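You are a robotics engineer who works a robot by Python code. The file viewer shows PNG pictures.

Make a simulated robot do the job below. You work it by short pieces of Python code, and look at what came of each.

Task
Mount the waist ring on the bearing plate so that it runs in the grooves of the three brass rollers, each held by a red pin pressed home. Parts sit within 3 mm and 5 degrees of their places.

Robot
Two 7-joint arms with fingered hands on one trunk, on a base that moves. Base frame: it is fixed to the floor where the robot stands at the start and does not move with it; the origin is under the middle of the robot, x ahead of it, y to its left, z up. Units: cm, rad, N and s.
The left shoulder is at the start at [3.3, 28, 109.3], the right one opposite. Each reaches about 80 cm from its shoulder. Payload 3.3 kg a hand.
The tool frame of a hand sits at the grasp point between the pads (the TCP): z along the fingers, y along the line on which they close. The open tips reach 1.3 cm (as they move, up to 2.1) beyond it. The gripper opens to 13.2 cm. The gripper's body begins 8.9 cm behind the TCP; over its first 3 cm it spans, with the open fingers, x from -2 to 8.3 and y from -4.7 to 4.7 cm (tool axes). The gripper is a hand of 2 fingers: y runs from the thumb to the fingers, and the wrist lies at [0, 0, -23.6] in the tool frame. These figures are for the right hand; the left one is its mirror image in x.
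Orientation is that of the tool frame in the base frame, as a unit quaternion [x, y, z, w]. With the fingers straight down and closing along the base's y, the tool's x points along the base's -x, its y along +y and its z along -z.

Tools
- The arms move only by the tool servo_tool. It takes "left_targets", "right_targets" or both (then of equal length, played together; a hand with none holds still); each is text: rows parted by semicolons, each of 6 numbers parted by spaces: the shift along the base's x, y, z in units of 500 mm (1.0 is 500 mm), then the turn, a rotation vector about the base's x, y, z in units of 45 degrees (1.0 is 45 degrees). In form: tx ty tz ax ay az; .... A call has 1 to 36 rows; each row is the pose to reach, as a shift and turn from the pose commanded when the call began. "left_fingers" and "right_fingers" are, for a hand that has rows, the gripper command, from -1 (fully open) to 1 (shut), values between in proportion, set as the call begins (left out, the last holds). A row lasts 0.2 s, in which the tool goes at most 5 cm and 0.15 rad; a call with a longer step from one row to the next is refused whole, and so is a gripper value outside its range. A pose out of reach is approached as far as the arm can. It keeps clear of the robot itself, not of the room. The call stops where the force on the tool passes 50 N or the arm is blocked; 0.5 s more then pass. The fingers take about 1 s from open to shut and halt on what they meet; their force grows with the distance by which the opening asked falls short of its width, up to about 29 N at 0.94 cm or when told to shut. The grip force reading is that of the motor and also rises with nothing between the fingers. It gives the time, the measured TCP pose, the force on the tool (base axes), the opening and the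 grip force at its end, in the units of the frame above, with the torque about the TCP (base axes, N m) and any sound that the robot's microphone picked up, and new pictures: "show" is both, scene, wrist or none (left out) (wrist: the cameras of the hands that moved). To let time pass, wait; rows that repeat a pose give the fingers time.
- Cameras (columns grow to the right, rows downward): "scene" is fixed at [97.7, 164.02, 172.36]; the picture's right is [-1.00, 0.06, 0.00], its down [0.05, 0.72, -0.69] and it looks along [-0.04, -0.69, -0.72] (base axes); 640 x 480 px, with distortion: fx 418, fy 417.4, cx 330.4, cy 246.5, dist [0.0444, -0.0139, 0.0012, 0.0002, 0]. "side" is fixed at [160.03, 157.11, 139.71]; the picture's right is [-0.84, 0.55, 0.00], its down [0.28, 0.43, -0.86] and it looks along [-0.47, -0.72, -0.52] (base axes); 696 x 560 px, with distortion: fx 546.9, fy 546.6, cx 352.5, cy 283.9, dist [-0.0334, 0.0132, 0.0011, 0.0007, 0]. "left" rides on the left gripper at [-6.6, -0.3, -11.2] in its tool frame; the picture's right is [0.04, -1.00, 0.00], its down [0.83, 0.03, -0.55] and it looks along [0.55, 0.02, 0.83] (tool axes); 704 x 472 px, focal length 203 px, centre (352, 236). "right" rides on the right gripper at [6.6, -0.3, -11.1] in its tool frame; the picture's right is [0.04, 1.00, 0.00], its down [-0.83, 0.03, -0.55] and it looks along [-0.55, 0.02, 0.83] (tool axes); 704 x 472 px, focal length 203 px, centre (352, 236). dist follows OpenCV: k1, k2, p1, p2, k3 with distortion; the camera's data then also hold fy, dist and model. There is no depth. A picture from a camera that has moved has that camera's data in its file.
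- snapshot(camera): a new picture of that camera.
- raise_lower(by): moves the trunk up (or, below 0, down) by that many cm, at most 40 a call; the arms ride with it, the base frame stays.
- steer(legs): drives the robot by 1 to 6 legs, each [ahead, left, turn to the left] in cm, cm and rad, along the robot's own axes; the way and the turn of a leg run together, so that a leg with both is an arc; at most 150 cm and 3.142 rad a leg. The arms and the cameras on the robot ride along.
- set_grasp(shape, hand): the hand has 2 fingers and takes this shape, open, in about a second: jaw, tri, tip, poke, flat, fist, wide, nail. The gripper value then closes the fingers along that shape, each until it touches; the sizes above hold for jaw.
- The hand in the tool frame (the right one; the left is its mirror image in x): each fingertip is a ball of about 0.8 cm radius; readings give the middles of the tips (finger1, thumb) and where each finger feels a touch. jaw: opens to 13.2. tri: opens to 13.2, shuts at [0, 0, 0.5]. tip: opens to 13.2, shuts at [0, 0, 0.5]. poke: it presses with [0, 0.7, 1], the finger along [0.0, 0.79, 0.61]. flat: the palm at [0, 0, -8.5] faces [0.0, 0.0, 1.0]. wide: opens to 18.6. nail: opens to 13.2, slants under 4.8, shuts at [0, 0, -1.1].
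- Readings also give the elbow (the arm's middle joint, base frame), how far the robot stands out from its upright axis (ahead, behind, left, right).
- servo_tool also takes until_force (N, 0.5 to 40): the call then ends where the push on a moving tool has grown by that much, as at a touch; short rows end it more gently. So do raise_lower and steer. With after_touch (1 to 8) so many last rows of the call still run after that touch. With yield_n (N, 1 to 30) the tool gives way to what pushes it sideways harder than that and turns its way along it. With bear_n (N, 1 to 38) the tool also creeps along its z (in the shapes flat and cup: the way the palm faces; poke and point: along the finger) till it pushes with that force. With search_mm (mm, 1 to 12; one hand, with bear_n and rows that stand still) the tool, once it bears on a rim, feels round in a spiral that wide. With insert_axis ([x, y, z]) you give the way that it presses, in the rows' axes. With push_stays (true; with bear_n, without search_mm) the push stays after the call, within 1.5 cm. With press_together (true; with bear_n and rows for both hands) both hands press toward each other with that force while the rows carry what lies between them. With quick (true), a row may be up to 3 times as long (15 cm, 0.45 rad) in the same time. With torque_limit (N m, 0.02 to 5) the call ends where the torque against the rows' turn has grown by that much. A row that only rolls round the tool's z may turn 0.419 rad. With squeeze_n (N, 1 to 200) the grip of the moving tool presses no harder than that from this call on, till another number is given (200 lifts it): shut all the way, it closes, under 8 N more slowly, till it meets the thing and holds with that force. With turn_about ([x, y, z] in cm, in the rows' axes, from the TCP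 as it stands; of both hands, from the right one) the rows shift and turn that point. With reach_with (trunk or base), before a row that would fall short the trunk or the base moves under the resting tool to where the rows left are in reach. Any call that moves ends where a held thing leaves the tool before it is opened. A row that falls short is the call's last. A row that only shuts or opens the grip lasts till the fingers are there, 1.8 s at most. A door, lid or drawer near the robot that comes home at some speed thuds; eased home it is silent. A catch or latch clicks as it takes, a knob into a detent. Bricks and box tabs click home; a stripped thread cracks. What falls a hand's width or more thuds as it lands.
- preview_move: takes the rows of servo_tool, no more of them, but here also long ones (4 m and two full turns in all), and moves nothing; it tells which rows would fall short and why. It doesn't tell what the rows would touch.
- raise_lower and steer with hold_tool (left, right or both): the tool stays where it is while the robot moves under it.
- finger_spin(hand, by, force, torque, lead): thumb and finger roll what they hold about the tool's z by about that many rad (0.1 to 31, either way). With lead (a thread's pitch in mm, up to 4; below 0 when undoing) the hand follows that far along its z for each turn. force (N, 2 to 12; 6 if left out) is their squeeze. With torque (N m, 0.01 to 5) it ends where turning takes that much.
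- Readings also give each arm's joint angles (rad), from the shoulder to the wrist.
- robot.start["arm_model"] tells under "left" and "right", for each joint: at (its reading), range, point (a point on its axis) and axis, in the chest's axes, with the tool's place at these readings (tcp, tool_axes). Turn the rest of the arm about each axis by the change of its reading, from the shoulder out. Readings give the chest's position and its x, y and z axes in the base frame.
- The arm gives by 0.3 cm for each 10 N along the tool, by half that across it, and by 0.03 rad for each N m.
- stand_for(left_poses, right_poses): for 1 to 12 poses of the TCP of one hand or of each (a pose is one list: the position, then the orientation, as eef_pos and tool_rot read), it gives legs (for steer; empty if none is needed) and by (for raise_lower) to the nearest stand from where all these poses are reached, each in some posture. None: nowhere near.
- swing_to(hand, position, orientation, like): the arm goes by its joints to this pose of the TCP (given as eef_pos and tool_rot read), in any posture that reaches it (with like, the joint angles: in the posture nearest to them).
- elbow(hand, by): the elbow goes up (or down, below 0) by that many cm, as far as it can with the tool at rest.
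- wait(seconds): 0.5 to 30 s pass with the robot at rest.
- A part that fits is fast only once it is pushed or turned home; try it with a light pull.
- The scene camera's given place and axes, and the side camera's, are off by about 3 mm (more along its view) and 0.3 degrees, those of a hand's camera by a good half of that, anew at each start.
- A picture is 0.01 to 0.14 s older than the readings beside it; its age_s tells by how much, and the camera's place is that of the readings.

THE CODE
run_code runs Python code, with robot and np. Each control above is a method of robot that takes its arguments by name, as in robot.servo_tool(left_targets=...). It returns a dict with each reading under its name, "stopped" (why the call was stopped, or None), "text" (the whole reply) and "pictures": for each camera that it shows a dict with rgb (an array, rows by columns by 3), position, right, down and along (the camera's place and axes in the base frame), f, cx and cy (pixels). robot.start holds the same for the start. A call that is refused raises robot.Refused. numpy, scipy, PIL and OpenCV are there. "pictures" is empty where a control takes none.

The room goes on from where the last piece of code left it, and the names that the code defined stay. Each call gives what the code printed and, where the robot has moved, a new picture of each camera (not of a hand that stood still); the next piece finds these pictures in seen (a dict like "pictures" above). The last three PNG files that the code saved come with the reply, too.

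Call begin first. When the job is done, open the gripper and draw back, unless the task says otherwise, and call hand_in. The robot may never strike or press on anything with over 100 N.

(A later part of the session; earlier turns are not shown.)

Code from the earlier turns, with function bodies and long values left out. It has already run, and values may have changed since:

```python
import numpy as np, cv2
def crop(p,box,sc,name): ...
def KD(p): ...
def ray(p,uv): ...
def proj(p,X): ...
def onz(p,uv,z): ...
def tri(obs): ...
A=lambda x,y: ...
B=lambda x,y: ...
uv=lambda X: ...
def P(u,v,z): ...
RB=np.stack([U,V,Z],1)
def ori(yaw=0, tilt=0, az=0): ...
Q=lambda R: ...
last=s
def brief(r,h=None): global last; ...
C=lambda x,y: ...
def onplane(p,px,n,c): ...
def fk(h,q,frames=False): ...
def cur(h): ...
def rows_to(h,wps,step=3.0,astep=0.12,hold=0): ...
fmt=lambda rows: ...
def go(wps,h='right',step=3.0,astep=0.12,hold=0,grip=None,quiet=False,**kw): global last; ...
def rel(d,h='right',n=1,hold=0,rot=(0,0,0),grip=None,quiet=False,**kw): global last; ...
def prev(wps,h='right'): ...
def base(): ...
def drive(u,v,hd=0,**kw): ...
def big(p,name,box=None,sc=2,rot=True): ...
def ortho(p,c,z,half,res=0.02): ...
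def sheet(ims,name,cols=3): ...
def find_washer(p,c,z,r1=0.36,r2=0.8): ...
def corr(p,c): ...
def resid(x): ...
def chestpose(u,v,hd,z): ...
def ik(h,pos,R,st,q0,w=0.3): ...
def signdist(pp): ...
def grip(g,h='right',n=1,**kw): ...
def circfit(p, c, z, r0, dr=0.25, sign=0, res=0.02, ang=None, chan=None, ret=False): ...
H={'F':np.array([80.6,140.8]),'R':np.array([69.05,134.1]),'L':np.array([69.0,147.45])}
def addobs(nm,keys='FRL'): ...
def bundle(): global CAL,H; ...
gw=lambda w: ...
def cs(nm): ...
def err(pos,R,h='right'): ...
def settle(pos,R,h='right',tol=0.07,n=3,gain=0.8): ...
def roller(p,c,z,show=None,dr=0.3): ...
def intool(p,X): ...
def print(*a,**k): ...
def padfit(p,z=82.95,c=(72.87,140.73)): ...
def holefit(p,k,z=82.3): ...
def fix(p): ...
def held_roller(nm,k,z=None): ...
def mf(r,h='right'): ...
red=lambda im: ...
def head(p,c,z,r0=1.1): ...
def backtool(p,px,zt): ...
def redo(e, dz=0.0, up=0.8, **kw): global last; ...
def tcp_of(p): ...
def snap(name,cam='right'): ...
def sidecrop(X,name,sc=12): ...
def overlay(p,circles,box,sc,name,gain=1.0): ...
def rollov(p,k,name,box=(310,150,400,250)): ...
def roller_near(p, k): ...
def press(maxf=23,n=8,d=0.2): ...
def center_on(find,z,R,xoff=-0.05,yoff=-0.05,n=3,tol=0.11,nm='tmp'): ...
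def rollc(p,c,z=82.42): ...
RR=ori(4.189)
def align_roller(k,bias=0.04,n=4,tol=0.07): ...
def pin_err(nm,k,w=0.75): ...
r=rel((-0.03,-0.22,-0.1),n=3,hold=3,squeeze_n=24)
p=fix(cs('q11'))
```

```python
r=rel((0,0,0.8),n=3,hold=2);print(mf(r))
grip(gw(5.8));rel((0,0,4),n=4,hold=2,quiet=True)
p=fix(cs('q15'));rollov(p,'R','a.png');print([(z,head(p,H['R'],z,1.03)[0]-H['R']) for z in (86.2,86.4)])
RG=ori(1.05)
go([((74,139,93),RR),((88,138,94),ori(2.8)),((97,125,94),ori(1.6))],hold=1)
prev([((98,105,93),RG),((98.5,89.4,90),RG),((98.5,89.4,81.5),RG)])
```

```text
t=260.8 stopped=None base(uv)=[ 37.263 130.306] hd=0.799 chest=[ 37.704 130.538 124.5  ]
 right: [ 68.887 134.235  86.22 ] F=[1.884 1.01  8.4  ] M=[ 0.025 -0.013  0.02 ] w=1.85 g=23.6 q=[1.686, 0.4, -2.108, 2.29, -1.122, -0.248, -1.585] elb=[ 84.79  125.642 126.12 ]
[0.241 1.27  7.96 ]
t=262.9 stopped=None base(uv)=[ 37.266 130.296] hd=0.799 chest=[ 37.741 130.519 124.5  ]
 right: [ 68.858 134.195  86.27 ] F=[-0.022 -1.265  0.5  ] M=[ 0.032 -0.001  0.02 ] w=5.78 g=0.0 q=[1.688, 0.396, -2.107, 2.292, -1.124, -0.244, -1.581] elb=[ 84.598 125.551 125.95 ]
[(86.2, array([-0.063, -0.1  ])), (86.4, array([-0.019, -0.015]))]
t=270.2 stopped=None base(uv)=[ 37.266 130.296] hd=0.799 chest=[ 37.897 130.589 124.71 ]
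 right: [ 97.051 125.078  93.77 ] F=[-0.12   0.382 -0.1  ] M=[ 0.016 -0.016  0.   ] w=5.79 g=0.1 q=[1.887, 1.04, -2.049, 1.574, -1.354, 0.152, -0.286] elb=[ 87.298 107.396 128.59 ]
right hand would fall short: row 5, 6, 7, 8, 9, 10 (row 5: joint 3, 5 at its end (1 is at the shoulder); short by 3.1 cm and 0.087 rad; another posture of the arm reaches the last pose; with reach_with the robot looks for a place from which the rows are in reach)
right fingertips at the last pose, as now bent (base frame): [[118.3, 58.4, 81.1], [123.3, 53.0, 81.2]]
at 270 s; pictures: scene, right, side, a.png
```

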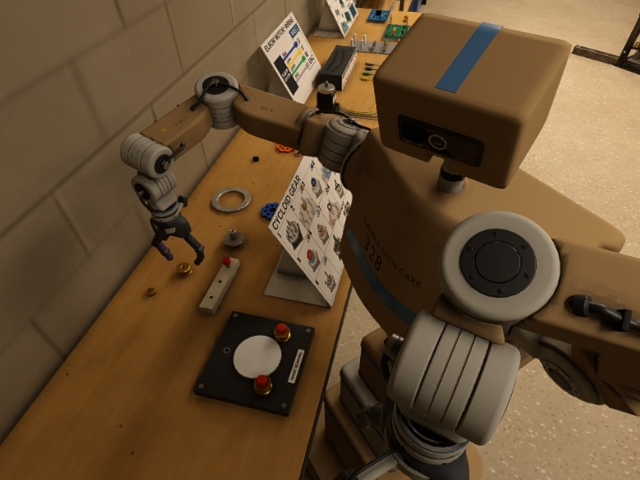

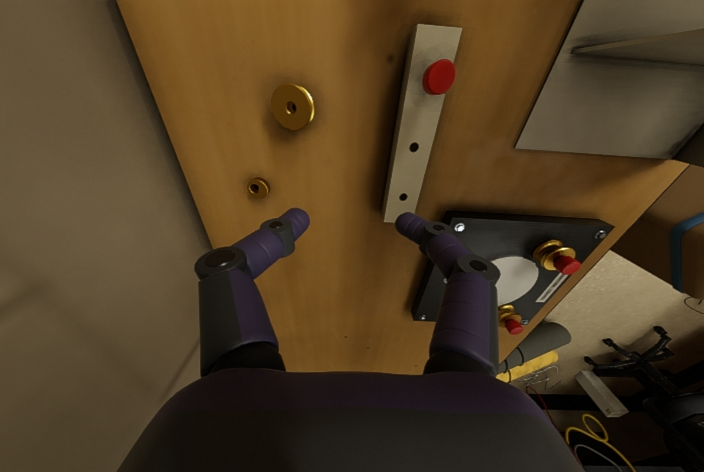

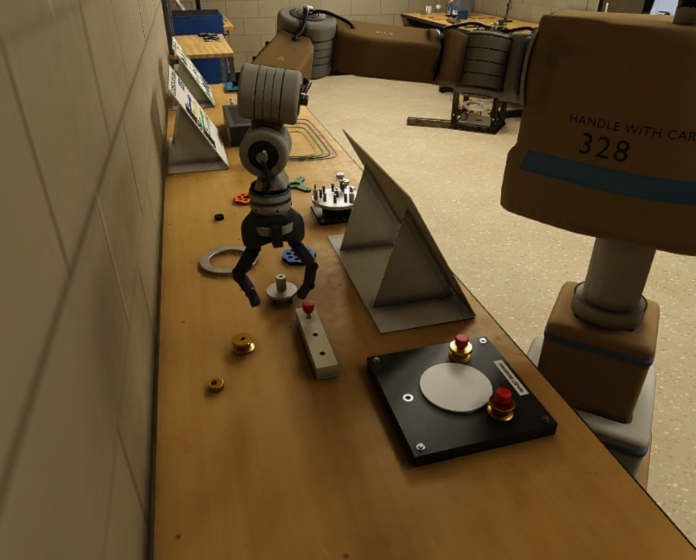

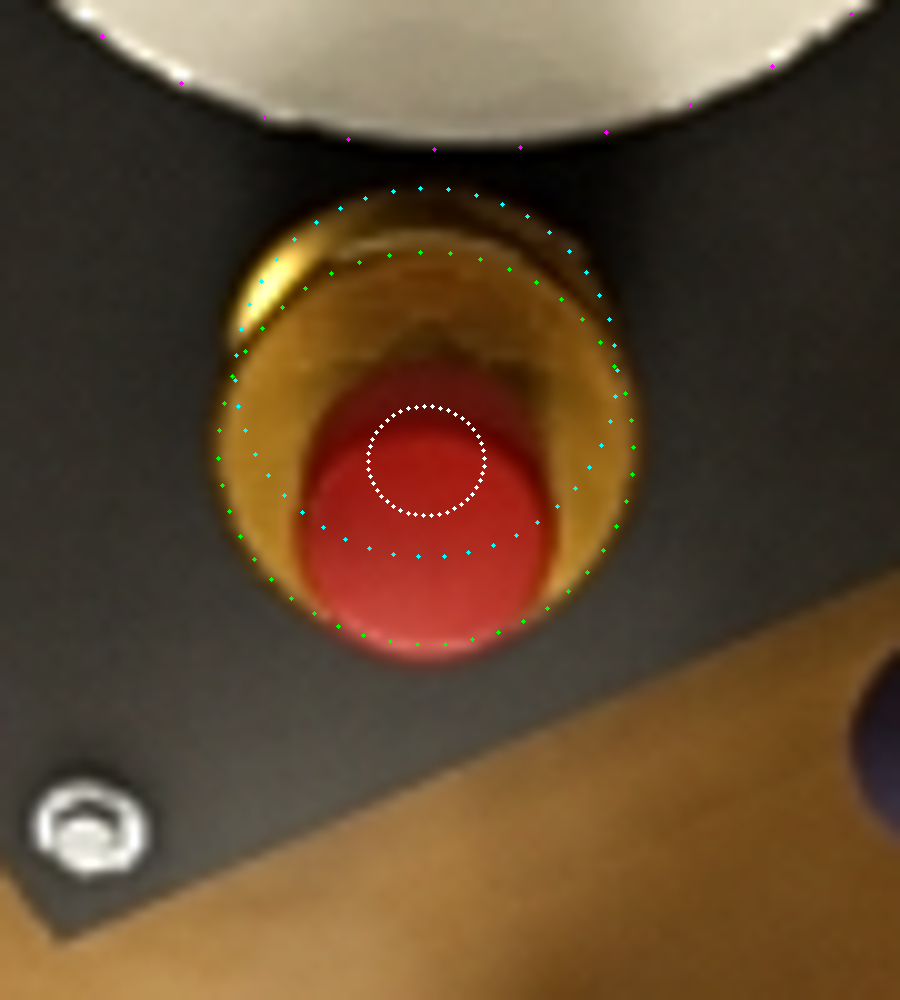

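```python
go([((98,124,95),ori(1.2))],hold=1)
r=drive(37.3,98.5,0.8)
p=cs('r1');big(p,'a.png',(100,0,604,330),3)
```

```text
t=271.4 stopped=None base(uv)=[ 37.266 130.296] hd=0.799 chest=[ 37.9   130.579 124.73 ]
 right: [ 98.155 123.999  95.07 ] F=[ 0.09  -0.286 -0.7  ] M=[-0.007 -0.013 -0.02 ] w=5.79 g=0.0 q=[1.953, 1.044, -2.108, 1.538, -1.363, 0.188, 0.065] elb=[ 87.479 106.72  129.58 ]
t=274.2 stopped=None base(uv)=[36.854 98.179] hd=0.794 chest=[ 37.632  98.539 124.7  ]
 left: [ 39.689 138.907 122.93 ] F=[0.036 0.221 0.   ] M=[ 0.004  0.022 -0.01 ] w=13.18 g=0.0 q=[2.815, 0.492, -2.182, 1.854, -1.445, 1.007, -2.063] elb=[ 17.719 134.905 149.26 ]
 right: [97.828 91.71  95.15 ] F=[ 0.644  0.621 -0.3  ] M=[ 0.026  0.019 -0.01 ] w=5.79 g=0.0 q=[1.955, 1.047, -2.108, 1.539, -1.365, 0.188, 0.061] elb=[ 86.801  74.414 129.38 ]
at 274 s; pictures: scene, right, left, side, a.png
```

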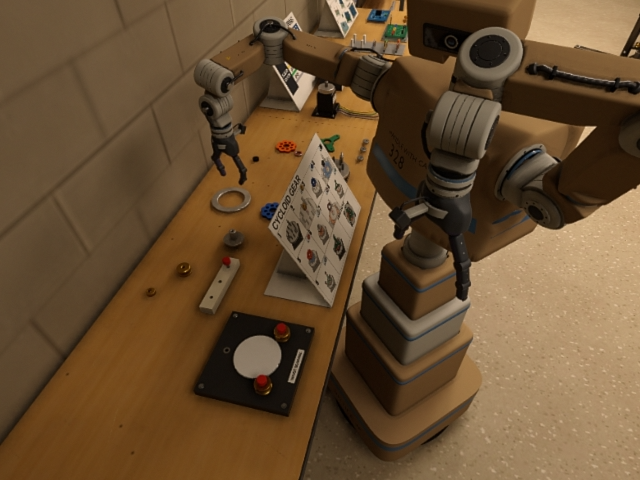

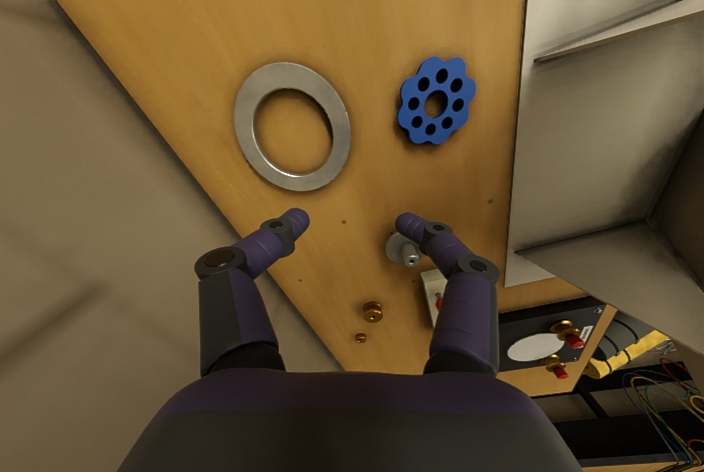

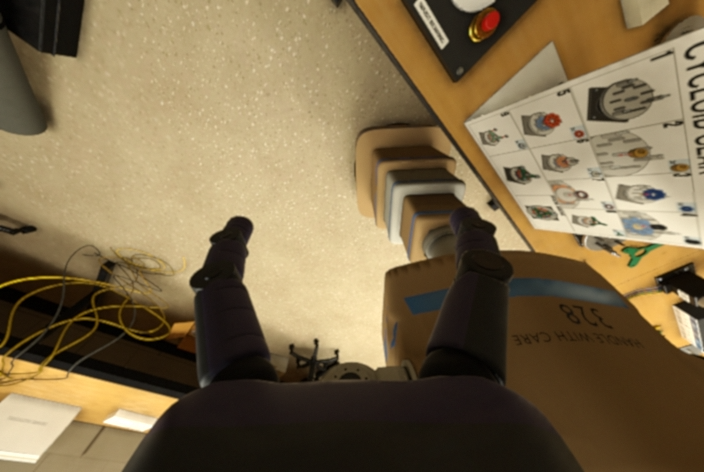

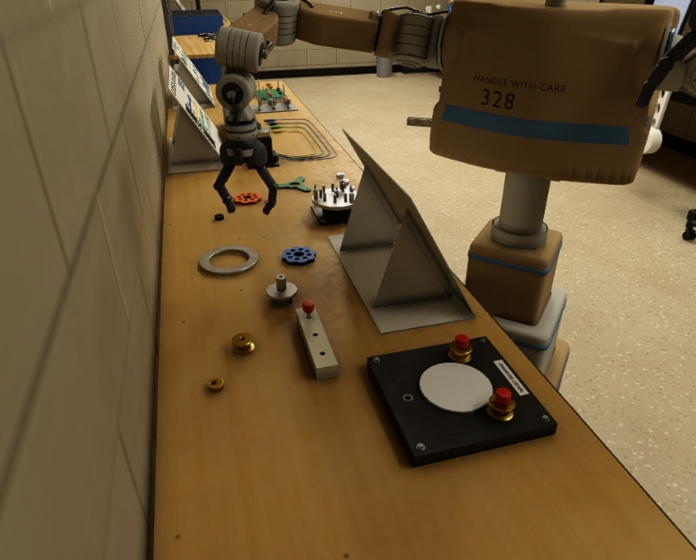

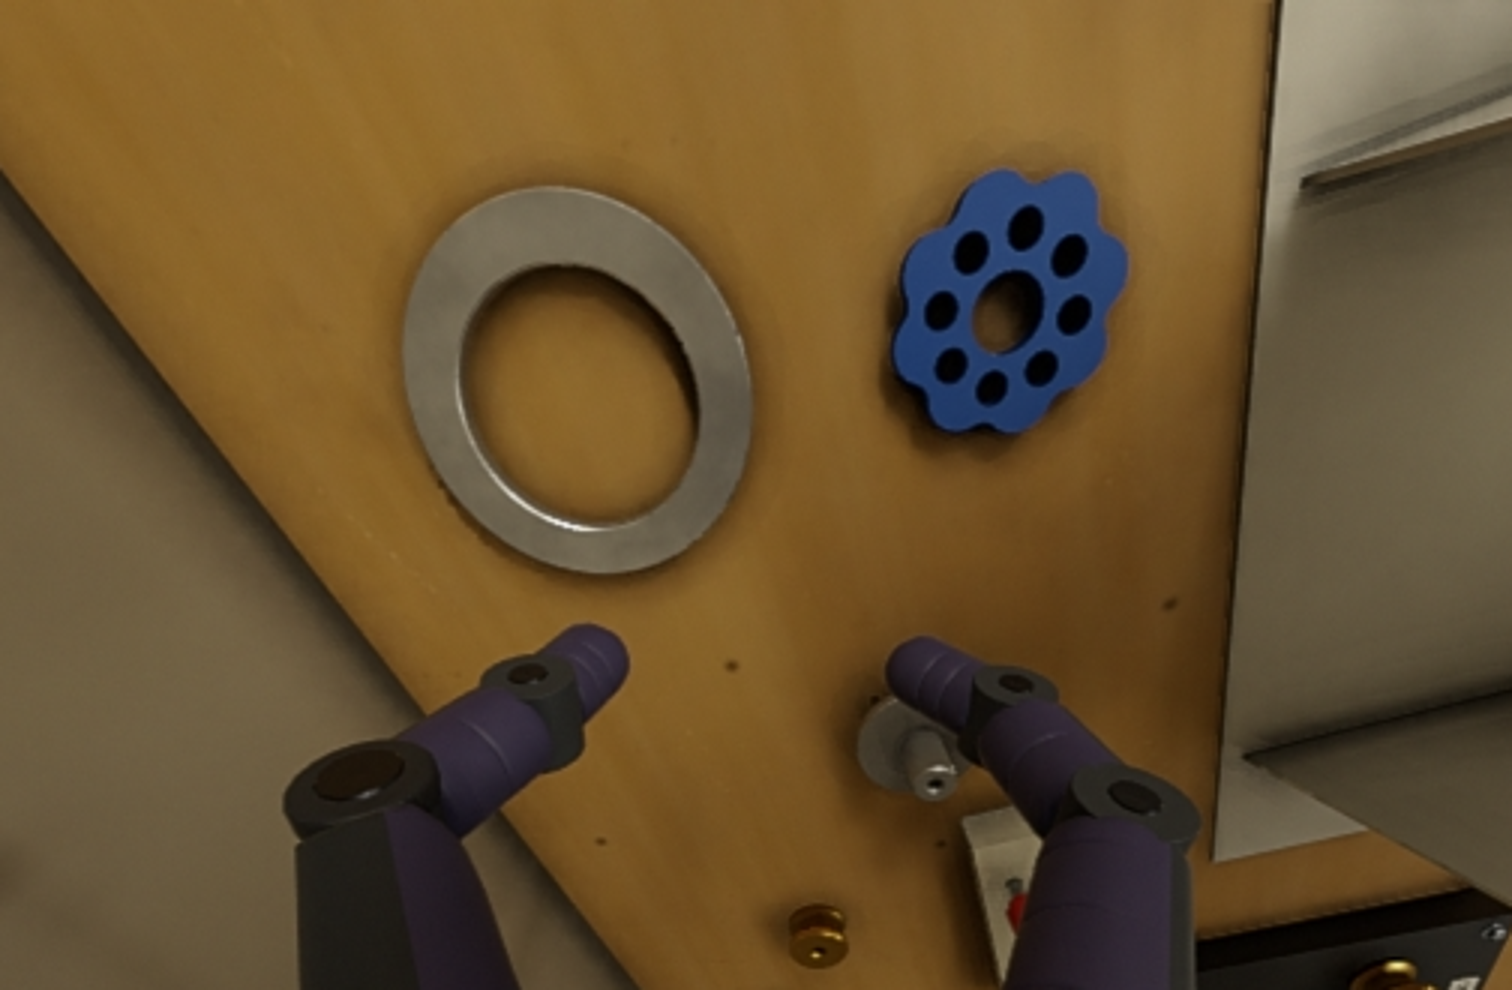

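```python
gray=lambda im:im[...,2]-0.35*im[...,0]
def ringfit(p,c,z=81.1,ao=None,ai=None):
    o=circfit(p,c,z,6.4,0.45,sign=-1,chan=gray,ang=ao,res=0.025);i=circfit(p,o[0],z,4.45,0.4,sign=1,chan=gray,ang=ai,res=0.025);return o,i
print(ringfit(p,(103.1,86.4)))
RG=ori(1.571)
go([((97.6,86.4,92),RG),((97.6,86.4,85),RG)],hold=3,step=2,grip=gw(4.4))
p2=cs('r2');big(p2,'a.png',(130,100,450,330),4)
for z in (80.9,81.1,81.3):print(z,ringfit(p,(103.1,86.4),z),ringfit(p2,(103.1,86.4),z,ao=np.r_[np.arange(-170,-10,3.),np.arange(100,160,3.)],ai=np.r_[np.arange(-170,-10,3.),np.arange(100,160,3.)]))
sheet([ortho(x,(103.1,86.4),81.1,8,0.025) for x in (p,p2)],'b.png',2)
```

```text
((array([102.951,  86.022]), 6.458750757384755, 0.9583333333333334), (array([102.955,  86.017]), 4.460112351948024, 0.9416666666666667))
t=276.4 stopped=None base(uv)=[36.854 98.211] hd=0.794 chest=[ 37.5    98.592 124.61 ]
 right: [97.808 86.463 84.79 ] F=[-0.848  0.363  0.2  ] M=[ 0.029  0.009 -0.02 ] w=4.35 g=0.1 q=[1.717, 1.154, -2.187, 1.515, -1.082, 0.08, -0.415] elb=[ 86.791  71.906 124.89 ]
80.9 ((array([103.006,  86.03 ]), 6.508319604351642, 0.9583333333333334), (array([103.011,  86.023]), 4.495296980595935, 0.95)) ((array([103.008,  85.996]), 6.531928164259956, 0.918918918918919), (array([103.023,  86.009]), 4.522104115419136, 0.9594594594594594))
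81.1 ((array([102.951,  86.022]), 6.458750757384755, 0.9583333333333334), (array([102.955,  86.017]), 4.460112351948024, 0.9416666666666667)) ((array([102.945,  85.916]), 6.448968882028365, 0.918918918918919), (array([102.96 ,  85.929]), 4.464003243367921, 0.9459459459459459))
81.3 ((array([102.893,  86.015]), 6.407271316190217, 0.9583333333333334), (array([102.898,  86.008]), 4.426234430893528, 0.9583333333333334)) ((array([102.88 ,  85.833]), 6.363973419899908, 0.918918918918919), (array([102.896,  85.843]), 4.404076459454894, 0.9459459459459459))
at 276 s; pictures: scene, right, side, a.png, b.png
```

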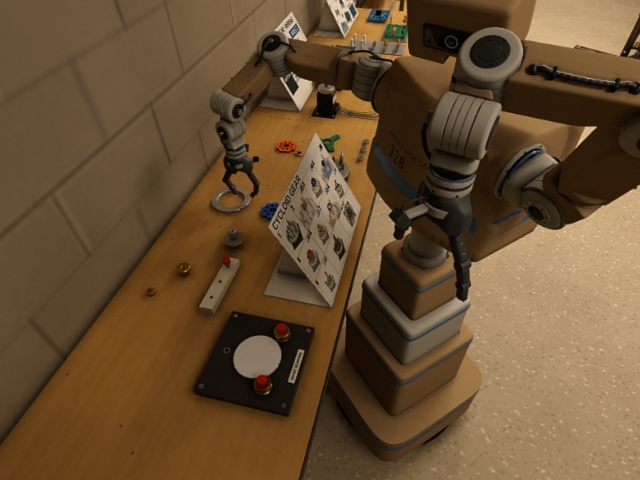

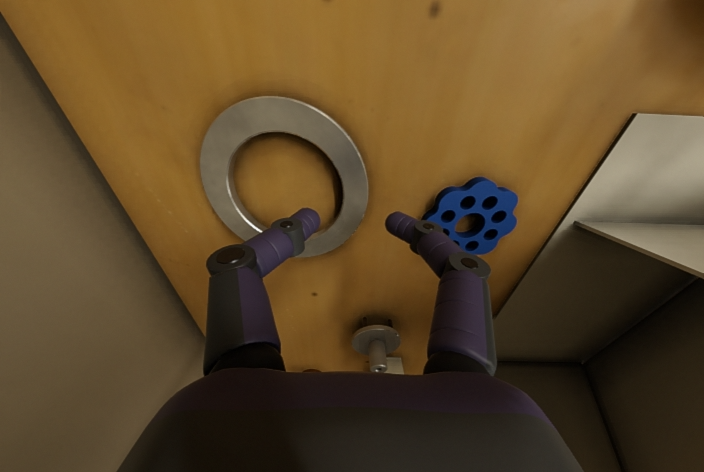

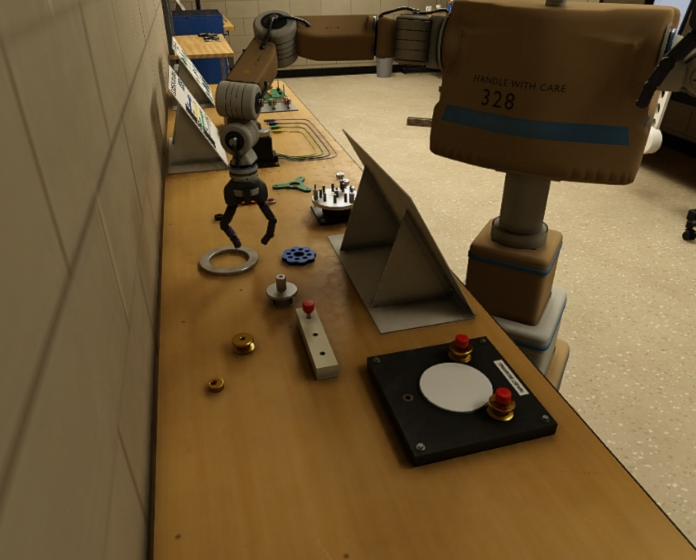

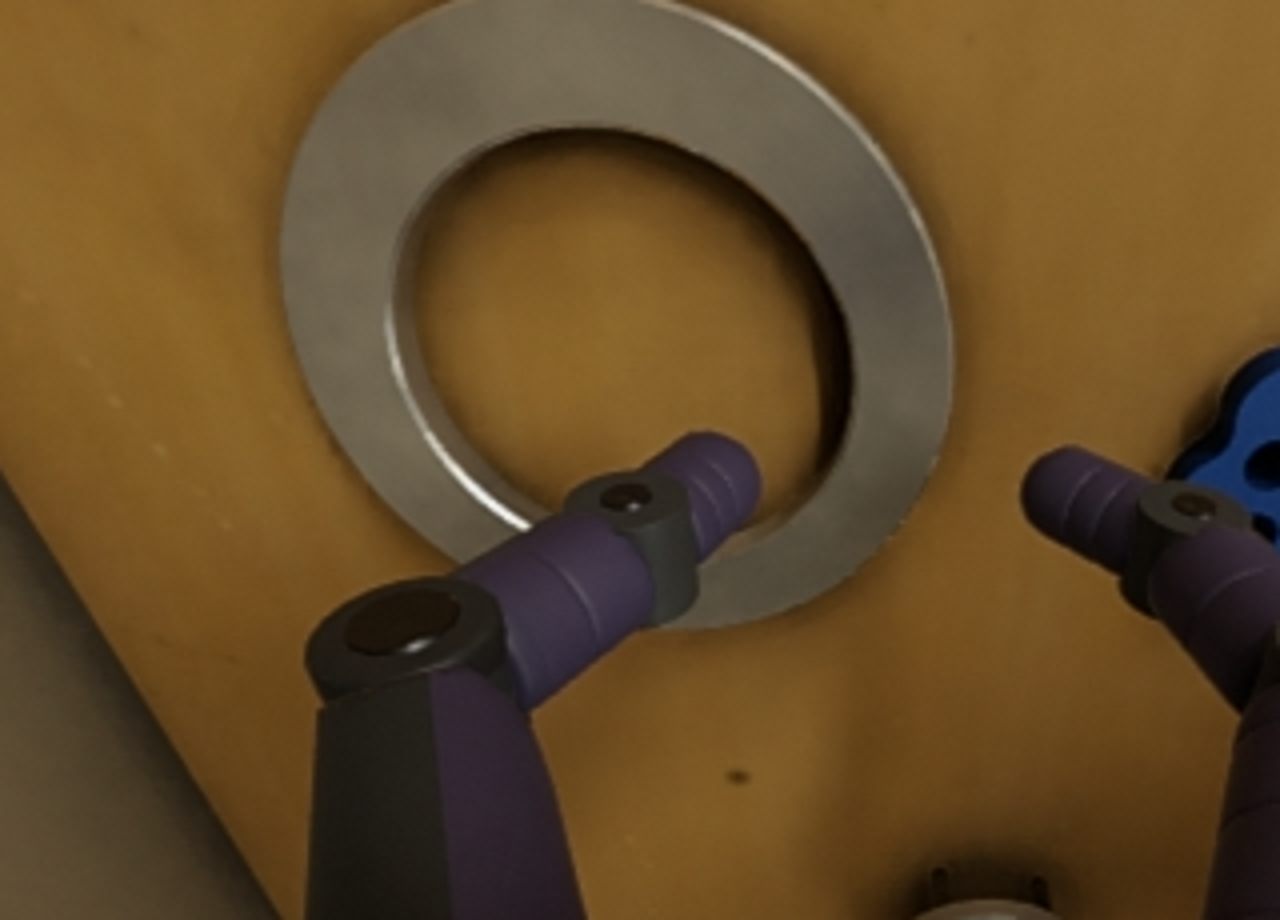

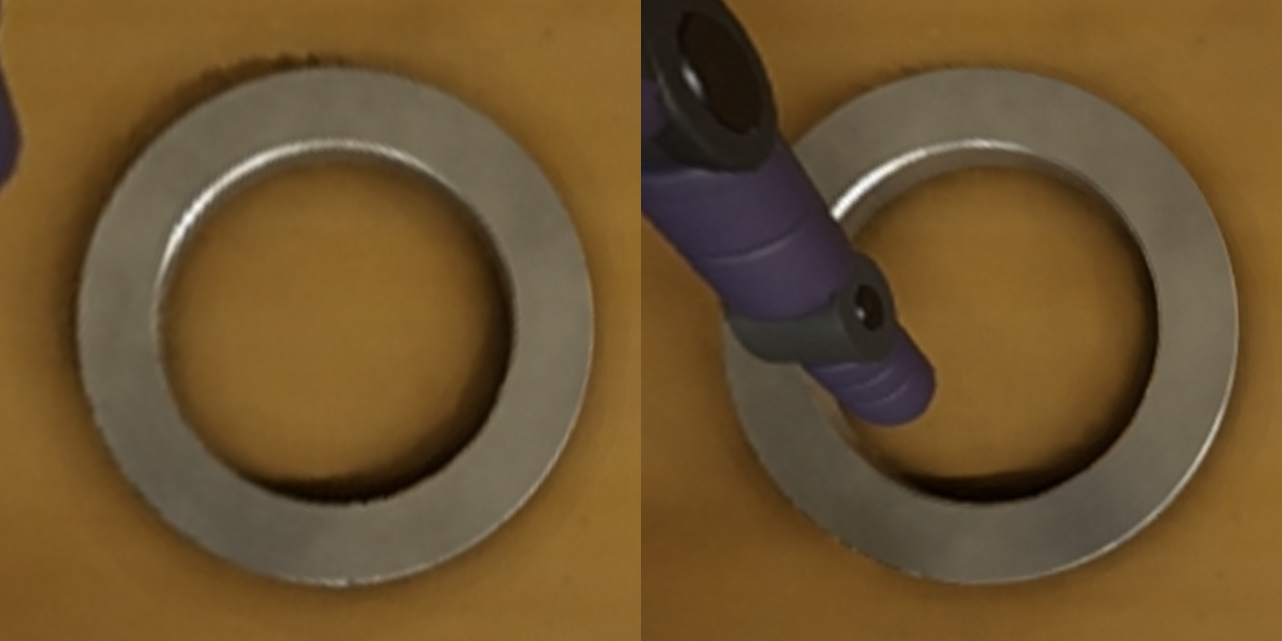

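```python
RC0=np.array([102.98,86.0]);RW=ori(0)
go([((98,86.3,90),RG),((*RC0,89),RW)],hold=2,step=2.5)
r=robot.set_grasp(shape='wide',hand='right');brief(r,'right');print(r['right_fingertips'])
r=grip(1-2*15.2/18.6);print(r['right_fingertips'])
p=cs('r3');print(ringfit(p,RC0,81.0));sidecrop((*RC0,86),'c.png')
```

```text
t=280.4 stopped=None base(uv)=[36.854 98.211] hd=0.794 chest=[ 37.525  98.579 124.63 ]
 right: [102.816  85.802  88.99 ] F=[ 0.18  -0.572  0.2  ] M=[0.   0.   0.01] w=4.35 g=0.1 q=[1.656, 1.108, -1.936, 1.204, -1.299, 0.133, 0.906] elb=[ 87.137  73.409 125.   ]
t=281.3 stopped=None base(uv)=[36.854 98.211] hd=0.794 chest=[ 37.519  98.598 124.64 ]
 right: [102.806  85.799  88.98 ] F=[ 1.343 -0.941  0.7  ] M=[-0.016  0.016  0.01 ] w=15.14 g=0.0 q=[1.656, 1.108, -1.936, 1.206, -1.299, 0.131, 0.904] elb=[ 87.137  73.409 125.   ]
[[0.0, 10.09, -1.04], [-0.03, -9.49, -0.89]]
t=282.7 stopped=None base(uv)=[36.854 98.211] hd=0.794 chest=[ 37.519  98.598 124.64 ]
 right: [102.803  85.809  88.98 ] F=[-0.18   0.572  0.   ] M=[-0.016  0.016  0.01 ] w=14.49 g=0.1 q=[1.655, 1.108, -1.936, 1.206, -1.299, 0.131, 0.904] elb=[ 87.137  73.409 125.   ]
[[-0.07, 8.21, 0.11], [0.02, -8.27, 0.03]]
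((array([102.933,  85.985]), 6.478507383299572, 0.9833333333333333), (array([102.931,  85.988]), 4.475920103491484, 0.95))
at 283 s; pictures: scene, right, side, c.png
```

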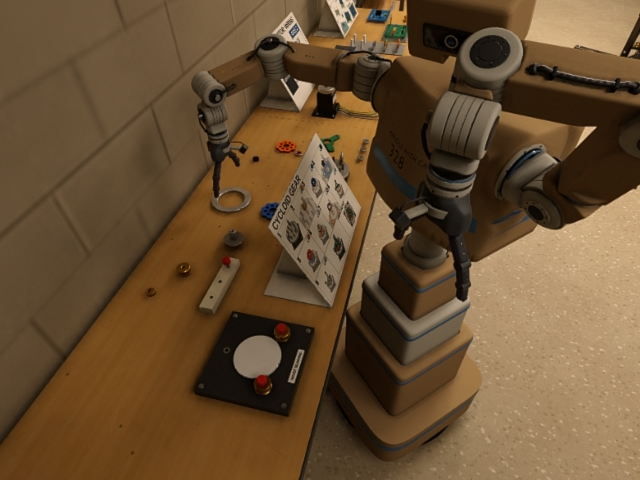

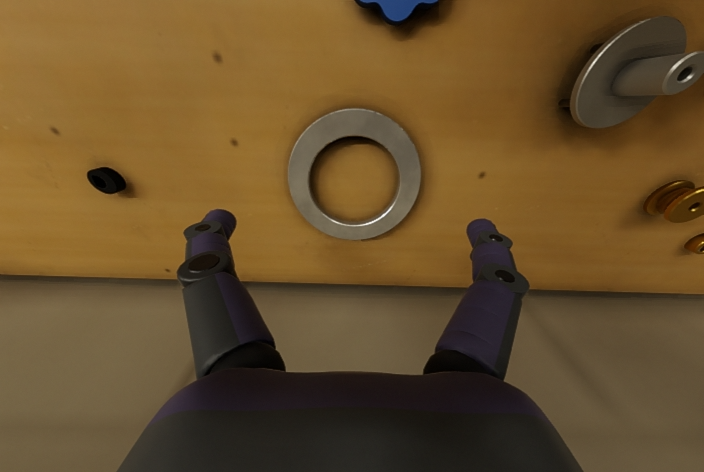

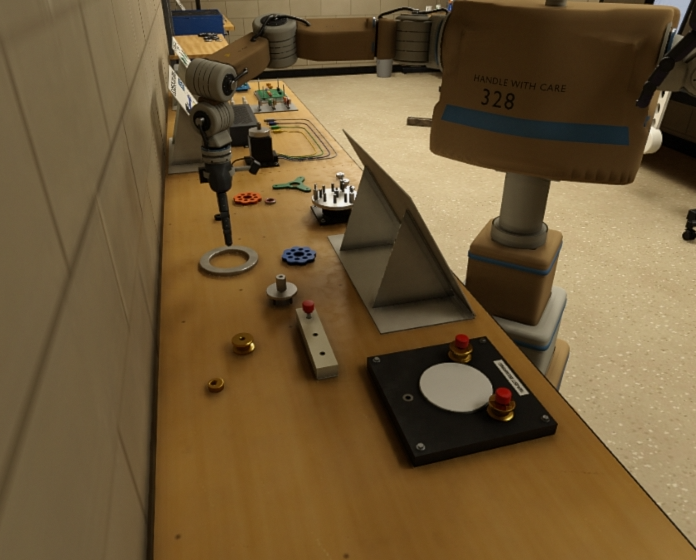

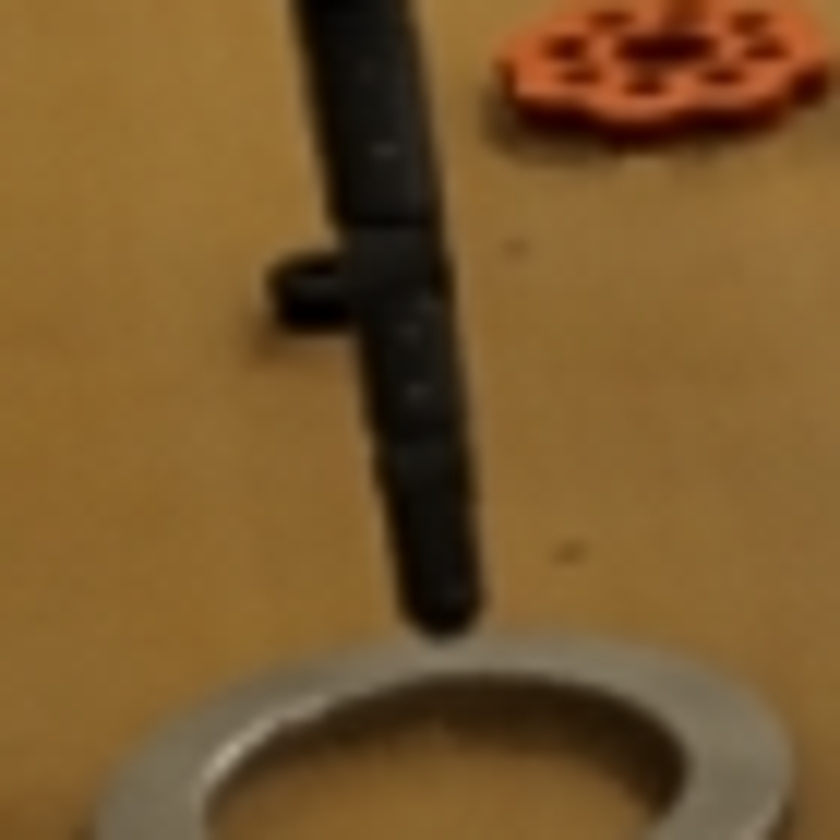

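```python
r=grip(1-2*14.4/18.6);print(r['right_fingertips'])
go([((102.95,86.0,83.0),RW)],hold=2,step=1.5,until_force=4)
aa=np.r_[np.arange(-50,51,3.),np.arange(110,251,3.)]
p,c=center_on(lambda p:ringfit(p,RC0,81.1,ao=aa)[0][0],82.8,RW,xoff=0,yoff=0,tol=0.13)
r=rel((0,0,-2.0),n=10,until_force=2.5);print(r['right_fingertips'])
p=cs('r4');print(ringfit(p,RC0,81.1,ao=aa),p['tcp'][0]);big(p,'a.png',(180,90,524,330),4)
```

```text
t=283.8 stopped=None base(uv)=[36.854 98.211] hd=0.794 chest=[ 37.519  98.598 124.64 ]
 right: [102.803  85.809  88.98 ] F=[ 0.311 -0.322  1.1  ] M=[-0.026 -0.05  -0.01 ] w=13.87 g=0.0 q=[1.655, 1.108, -1.936, 1.206, -1.299, 0.131, 0.904] elb=[ 87.137  73.409 125.   ]
[[0.02, 7.72, 0.3], [-0.02, -7.95, 0.29]]
t=286.8 stopped=None base(uv)=[36.854 98.211] hd=0.794 chest=[ 37.528  98.601 124.64 ]
 right: [102.855  86.013  82.93 ] F=[ 0.341 -0.417  0.   ] M=[-0.003  0.01   0.   ] w=13.97 g=0.0 q=[1.471, 1.047, -1.936, 1.103, -1.126, 0.147, 0.895] elb=[ 87.248  75.026 121.83 ]
centre err (tool) [-0.052  0.065  0.137] at [103.068  86.025]
t=289.2 stopped=None base(uv)=[36.854 98.211] hd=0.794 chest=[ 37.525  98.61  124.64 ]
 right: [102.85   86.096  81.12 ] F=[-0.436  0.387 -1.   ] M=[0.019 0.006 0.05 ] w=13.97 g=0.0 q=[1.415, 1.016, -1.936, 1.052, -1.079, 0.161, 0.888] elb=[ 87.265  75.64  120.85 ]
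[[0.05, 7.97, 0.25], [0.03, -8.07, 0.15]]
((array([102.91 ,  85.959]), 6.396835486319502, 0.9876543209876543), (array([102.887,  85.968]), 4.406616084200584, 1.0)) [102.956  86.009  81.053]
at 289 s; pictures: scene, right, side, a.png
```

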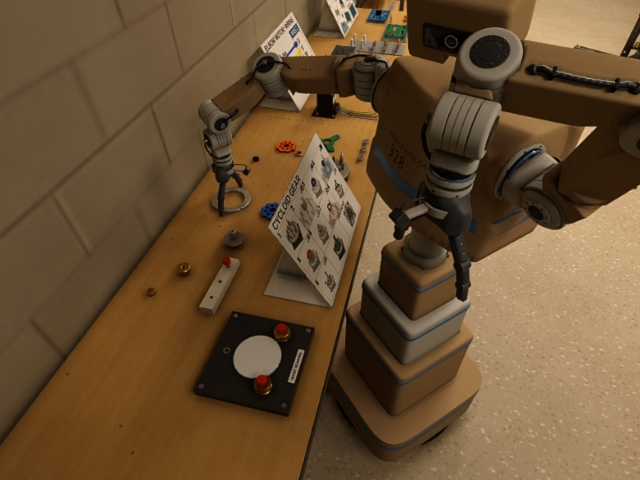

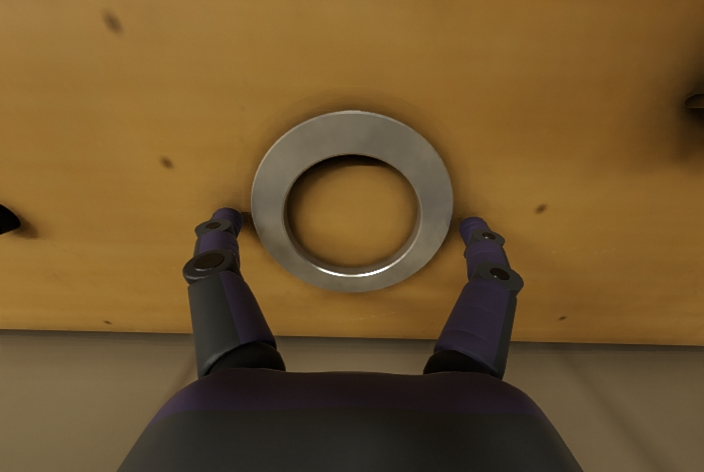

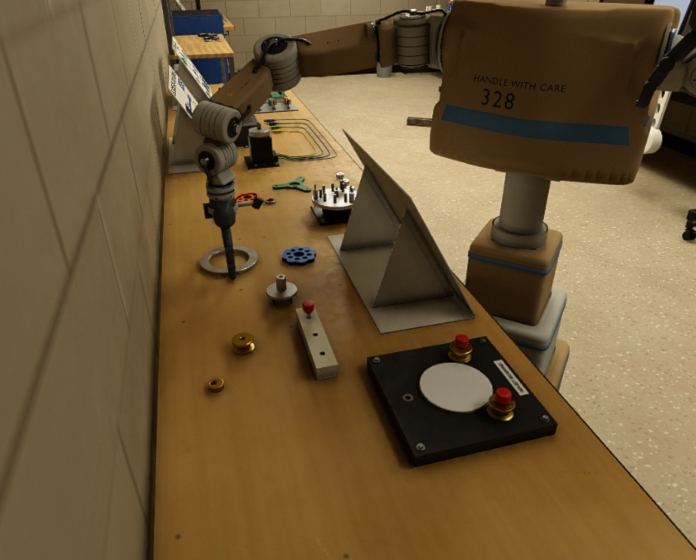

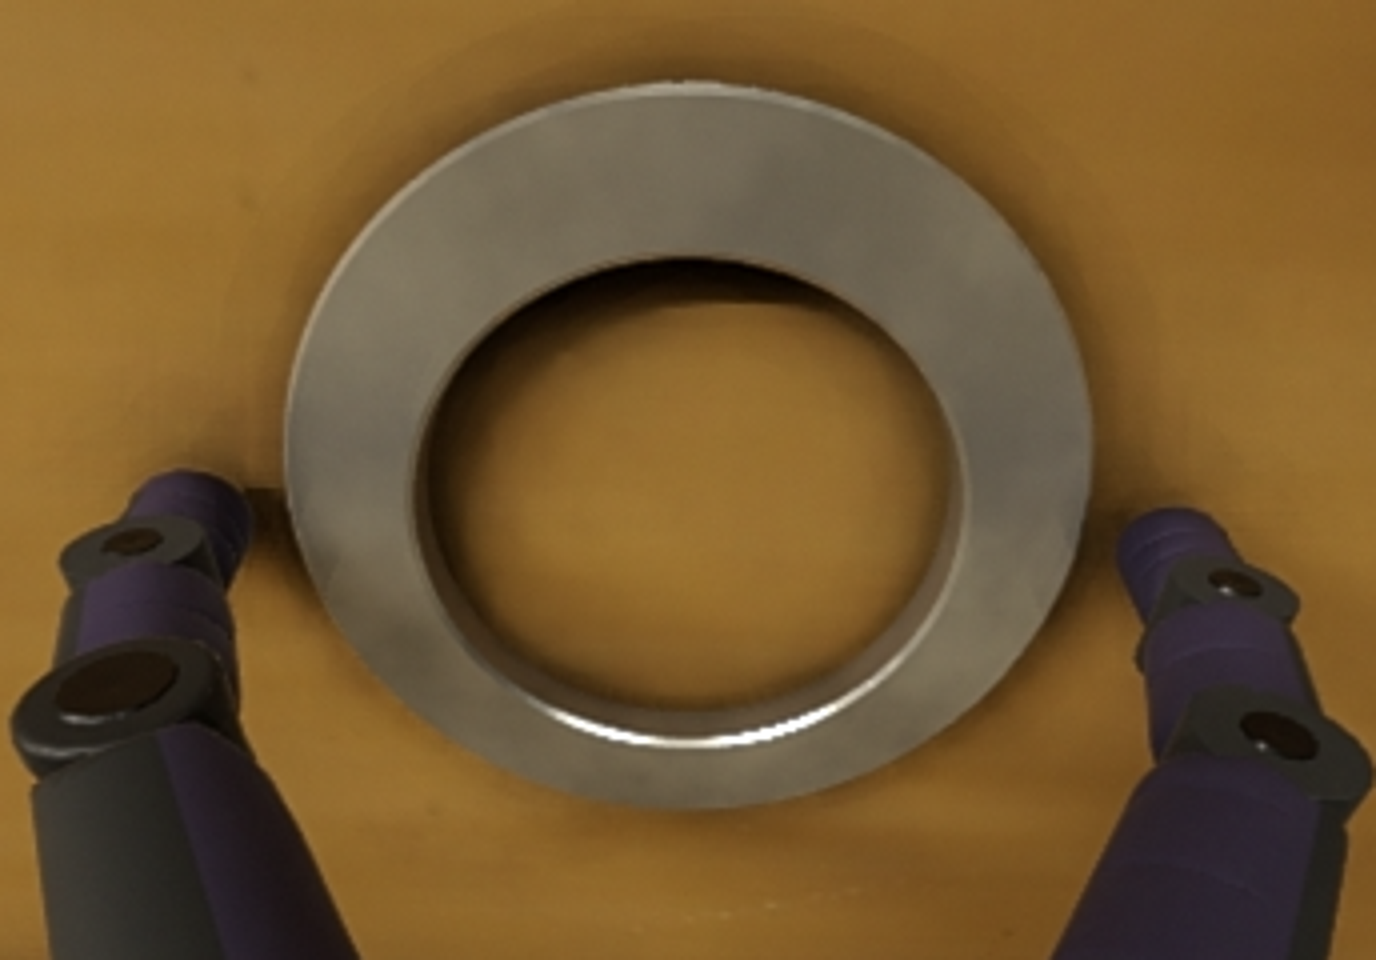

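```python
r=rel((0,0,-0.6),n=6,until_force=2.5)
r=robot.wait(seconds=0.5);brief(r,'right');print(mf(r))
r=rel((0,0,0.2),n=1,hold=2);print(mf(r))
r=grip(1,squeeze_n=16);print(r['right_fingertips'],r.get('right_touch'),mf(r))
p=cs('r5');print(ringfit(p,RC0,80.95,ao=aa),p['tcp'][0]);big(p,'a.png',(180,90,524,330),4)
```

```text
t=290.7 stopped=stopped in row 5 (right hand): the force on the tool changed by as much as was asked; the commanded pose now lies on the row's line, as far along as the tool got base(uv)=[36.854 98.211] hd=0.794 chest=[ 37.506  98.604 124.64 ]
 right: [102.971  86.008  80.82 ] F=[-0.559 -1.224  0.5  ] M=[0.016 0.016 0.   ] w=14.43 g=0.2 q=[1.407, 1.011, -1.937, 1.037, -1.07, 0.168, 0.881] elb=[ 87.211  76.147 120.49 ]
t=291.2 stopped=None base(uv)=[36.854 98.211] hd=0.794 chest=[ 37.497  98.601 124.64 ]
 right: [102.968  86.018  80.84 ] F=[ 0.054 -0.507  1.4  ] M=[0.041 0.002 0.01 ] w=14.19 g=0.1 q=[1.408, 1.011, -1.937, 1.037, -1.07, 0.168, 0.881] elb=[ 87.211  76.147 120.49 ]
[-0.213 -0.224  1.06 ]
t=292.1 stopped=None base(uv)=[36.854 98.211] hd=0.794 chest=[ 37.525  98.61  124.64 ]
 right: [103.101  86.028  81.22 ] F=[-0.687  0.518  0.5  ] M=[ 0.013 -0.007 -0.01 ] w=14.19 g=0.0 q=[1.415, 1.018, -1.934, 1.051, -1.079, 0.161, 0.887] elb=[ 87.305  75.914 120.98 ]
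[-0.261  0.096 -0.09 ]
t=293.0 stopped=None base(uv)=[36.854 98.211] hd=0.794 chest=[ 37.516  98.607 124.64 ]
 right: [103.089  86.034  81.22 ] F=[-0.131 -0.251  0.6  ] M=[ 0.035 -0.01   0.   ] w=12.48 g=8.8 q=[1.415, 1.016, -1.934, 1.051, -1.08, 0.161, 0.887] elb=[ 87.305  75.914 120.98 ]
[[0.01, 7.06, 0.49], [-0.08, -7.3, 0.38]] [[0.01, 6.65, 0.52], [0.0, -6.68, 0.52]] [-0.039 -0.075  0.56 ]
((array([102.999,  85.955]), 6.470825066968454, 0.9876543209876543), (array([102.979,  85.96 ]), 4.459896388120628, 0.9916666666666667)) [102.997  85.982  81.093]
at 293 s; pictures: scene, right, side, a.png
```

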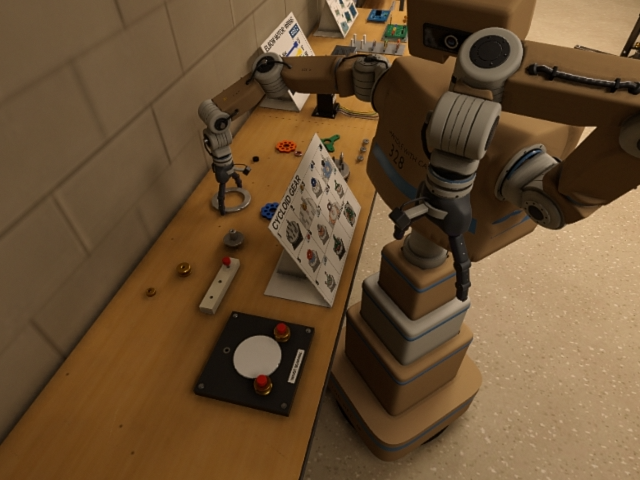

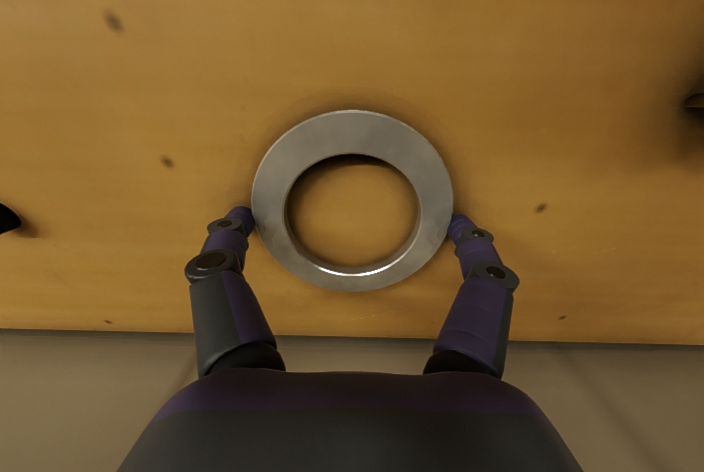

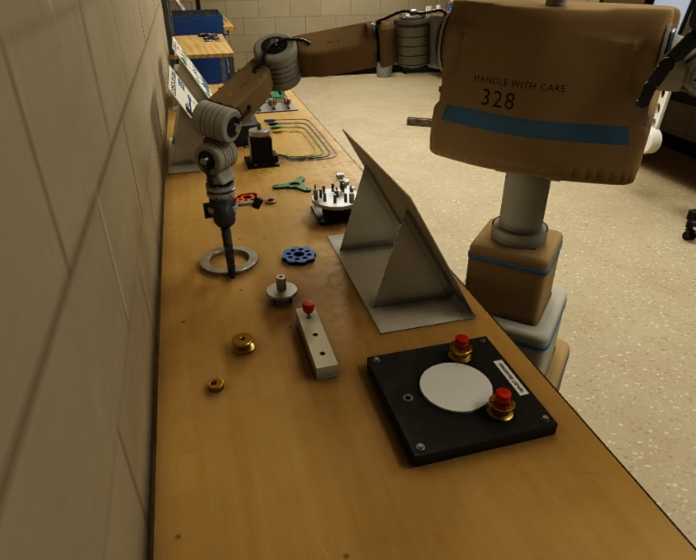

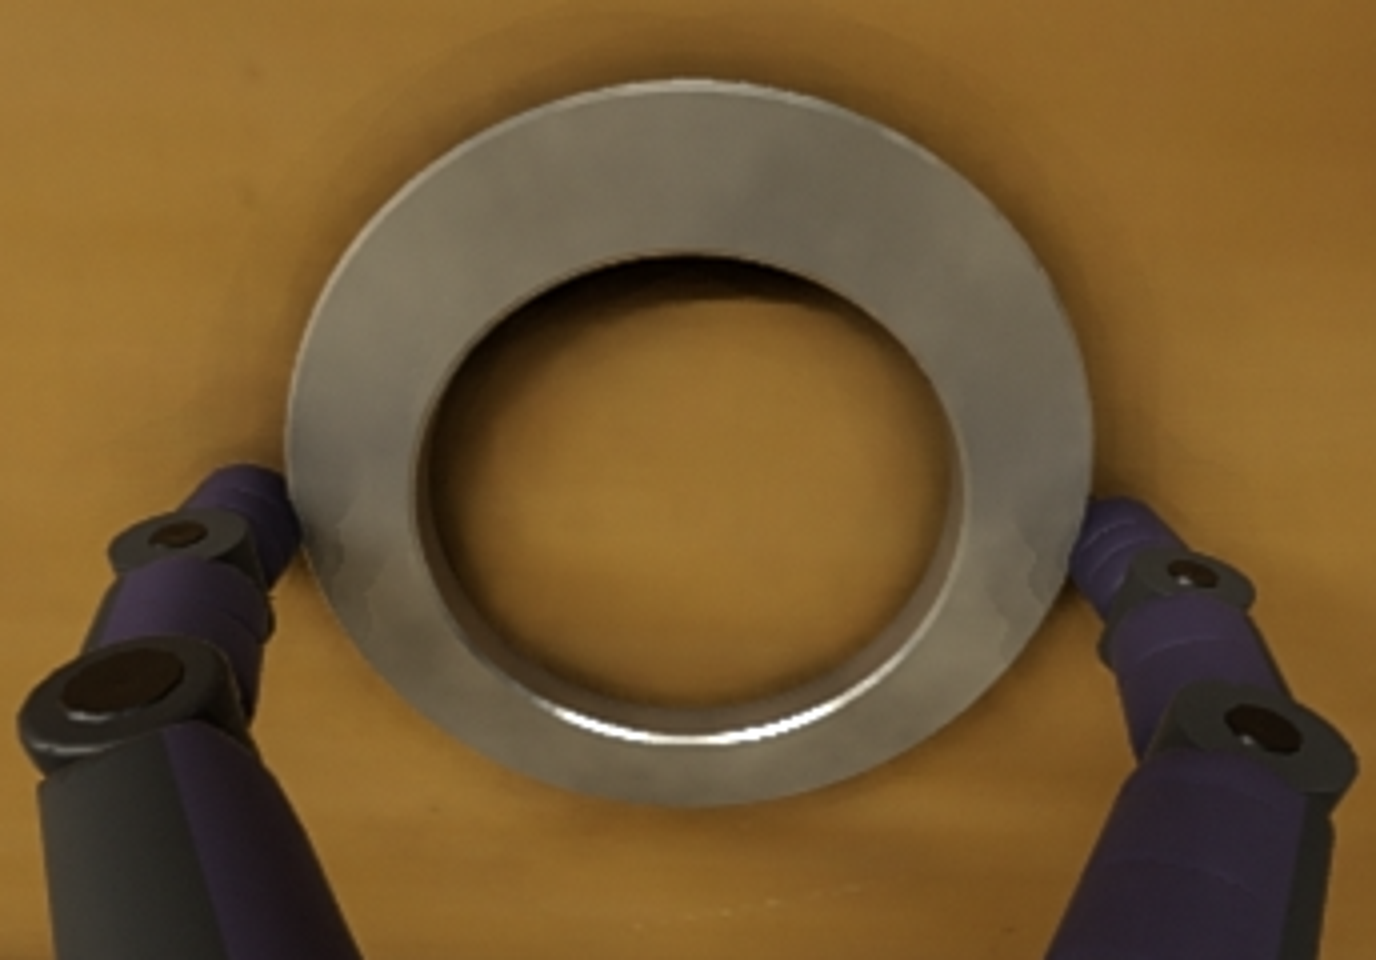

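```python
roff=intool(p,np.r_[102.99,85.957,80.92]);print(roff)
r=rel((0,0,1.2),n=4,hold=3);print(r['right_fingertips'],r.get('right_touch'),mf(r))
r=robot.wait(seconds=1.5);brief(r,'right');print(mf(r))
p=cs('r6');X=p['tcp'][0]+(RB.T@p['tcp'][1])@roff;print(X,ringfit(p,X[:2],X[2],ao=aa));big(p,'a.png',(180,90,524,330),4)
```

```text
[ 0.007 -0.025  0.173]
t=294.5 stopped=None base(uv)=[36.854 98.211] hd=0.794 chest=[ 37.551  98.597 124.64 ]
 right: [102.998  85.891  82.31 ] F=[ 0.436 -0.387 -1.2  ] M=[-0.019 -0.006  0.   ] w=12.59 g=16.6 q=[1.445, 1.033, -1.927, 1.075, -1.112, 0.152, 0.885] elb=[ 87.534  75.619 121.25 ]
[[0.01, 6.83, 0.65], [-0.09, -7.11, 0.49]] [[-0.04, 6.39, 0.5], [-0.06, -6.61, 0.47]] [-0.161  0.18  -1.88 ]
t=296.0 stopped=None base(uv)=[36.854 98.211] hd=0.794 chest=[ 37.551  98.597 124.64 ]
 right: [102.988  85.888  82.3  ] F=[-0.071 -0.442 -2.   ] M=[-0.051 -0.005  0.02 ] w=12.59 g=16.3 q=[1.445, 1.033, -1.927, 1.075, -1.112, 0.152, 0.885] elb=[ 87.534  75.619 121.25 ]
[-0.001 -0.262 -1.59 ]
[102.982  85.961  82.113] ((array([102.935,  85.944]), 6.3967357400376, 0.9753086419753086), (array([102.933,  85.949]), 4.4093677340808854, 1.0))
at 296 s; pictures: scene, right, side, a.png
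```

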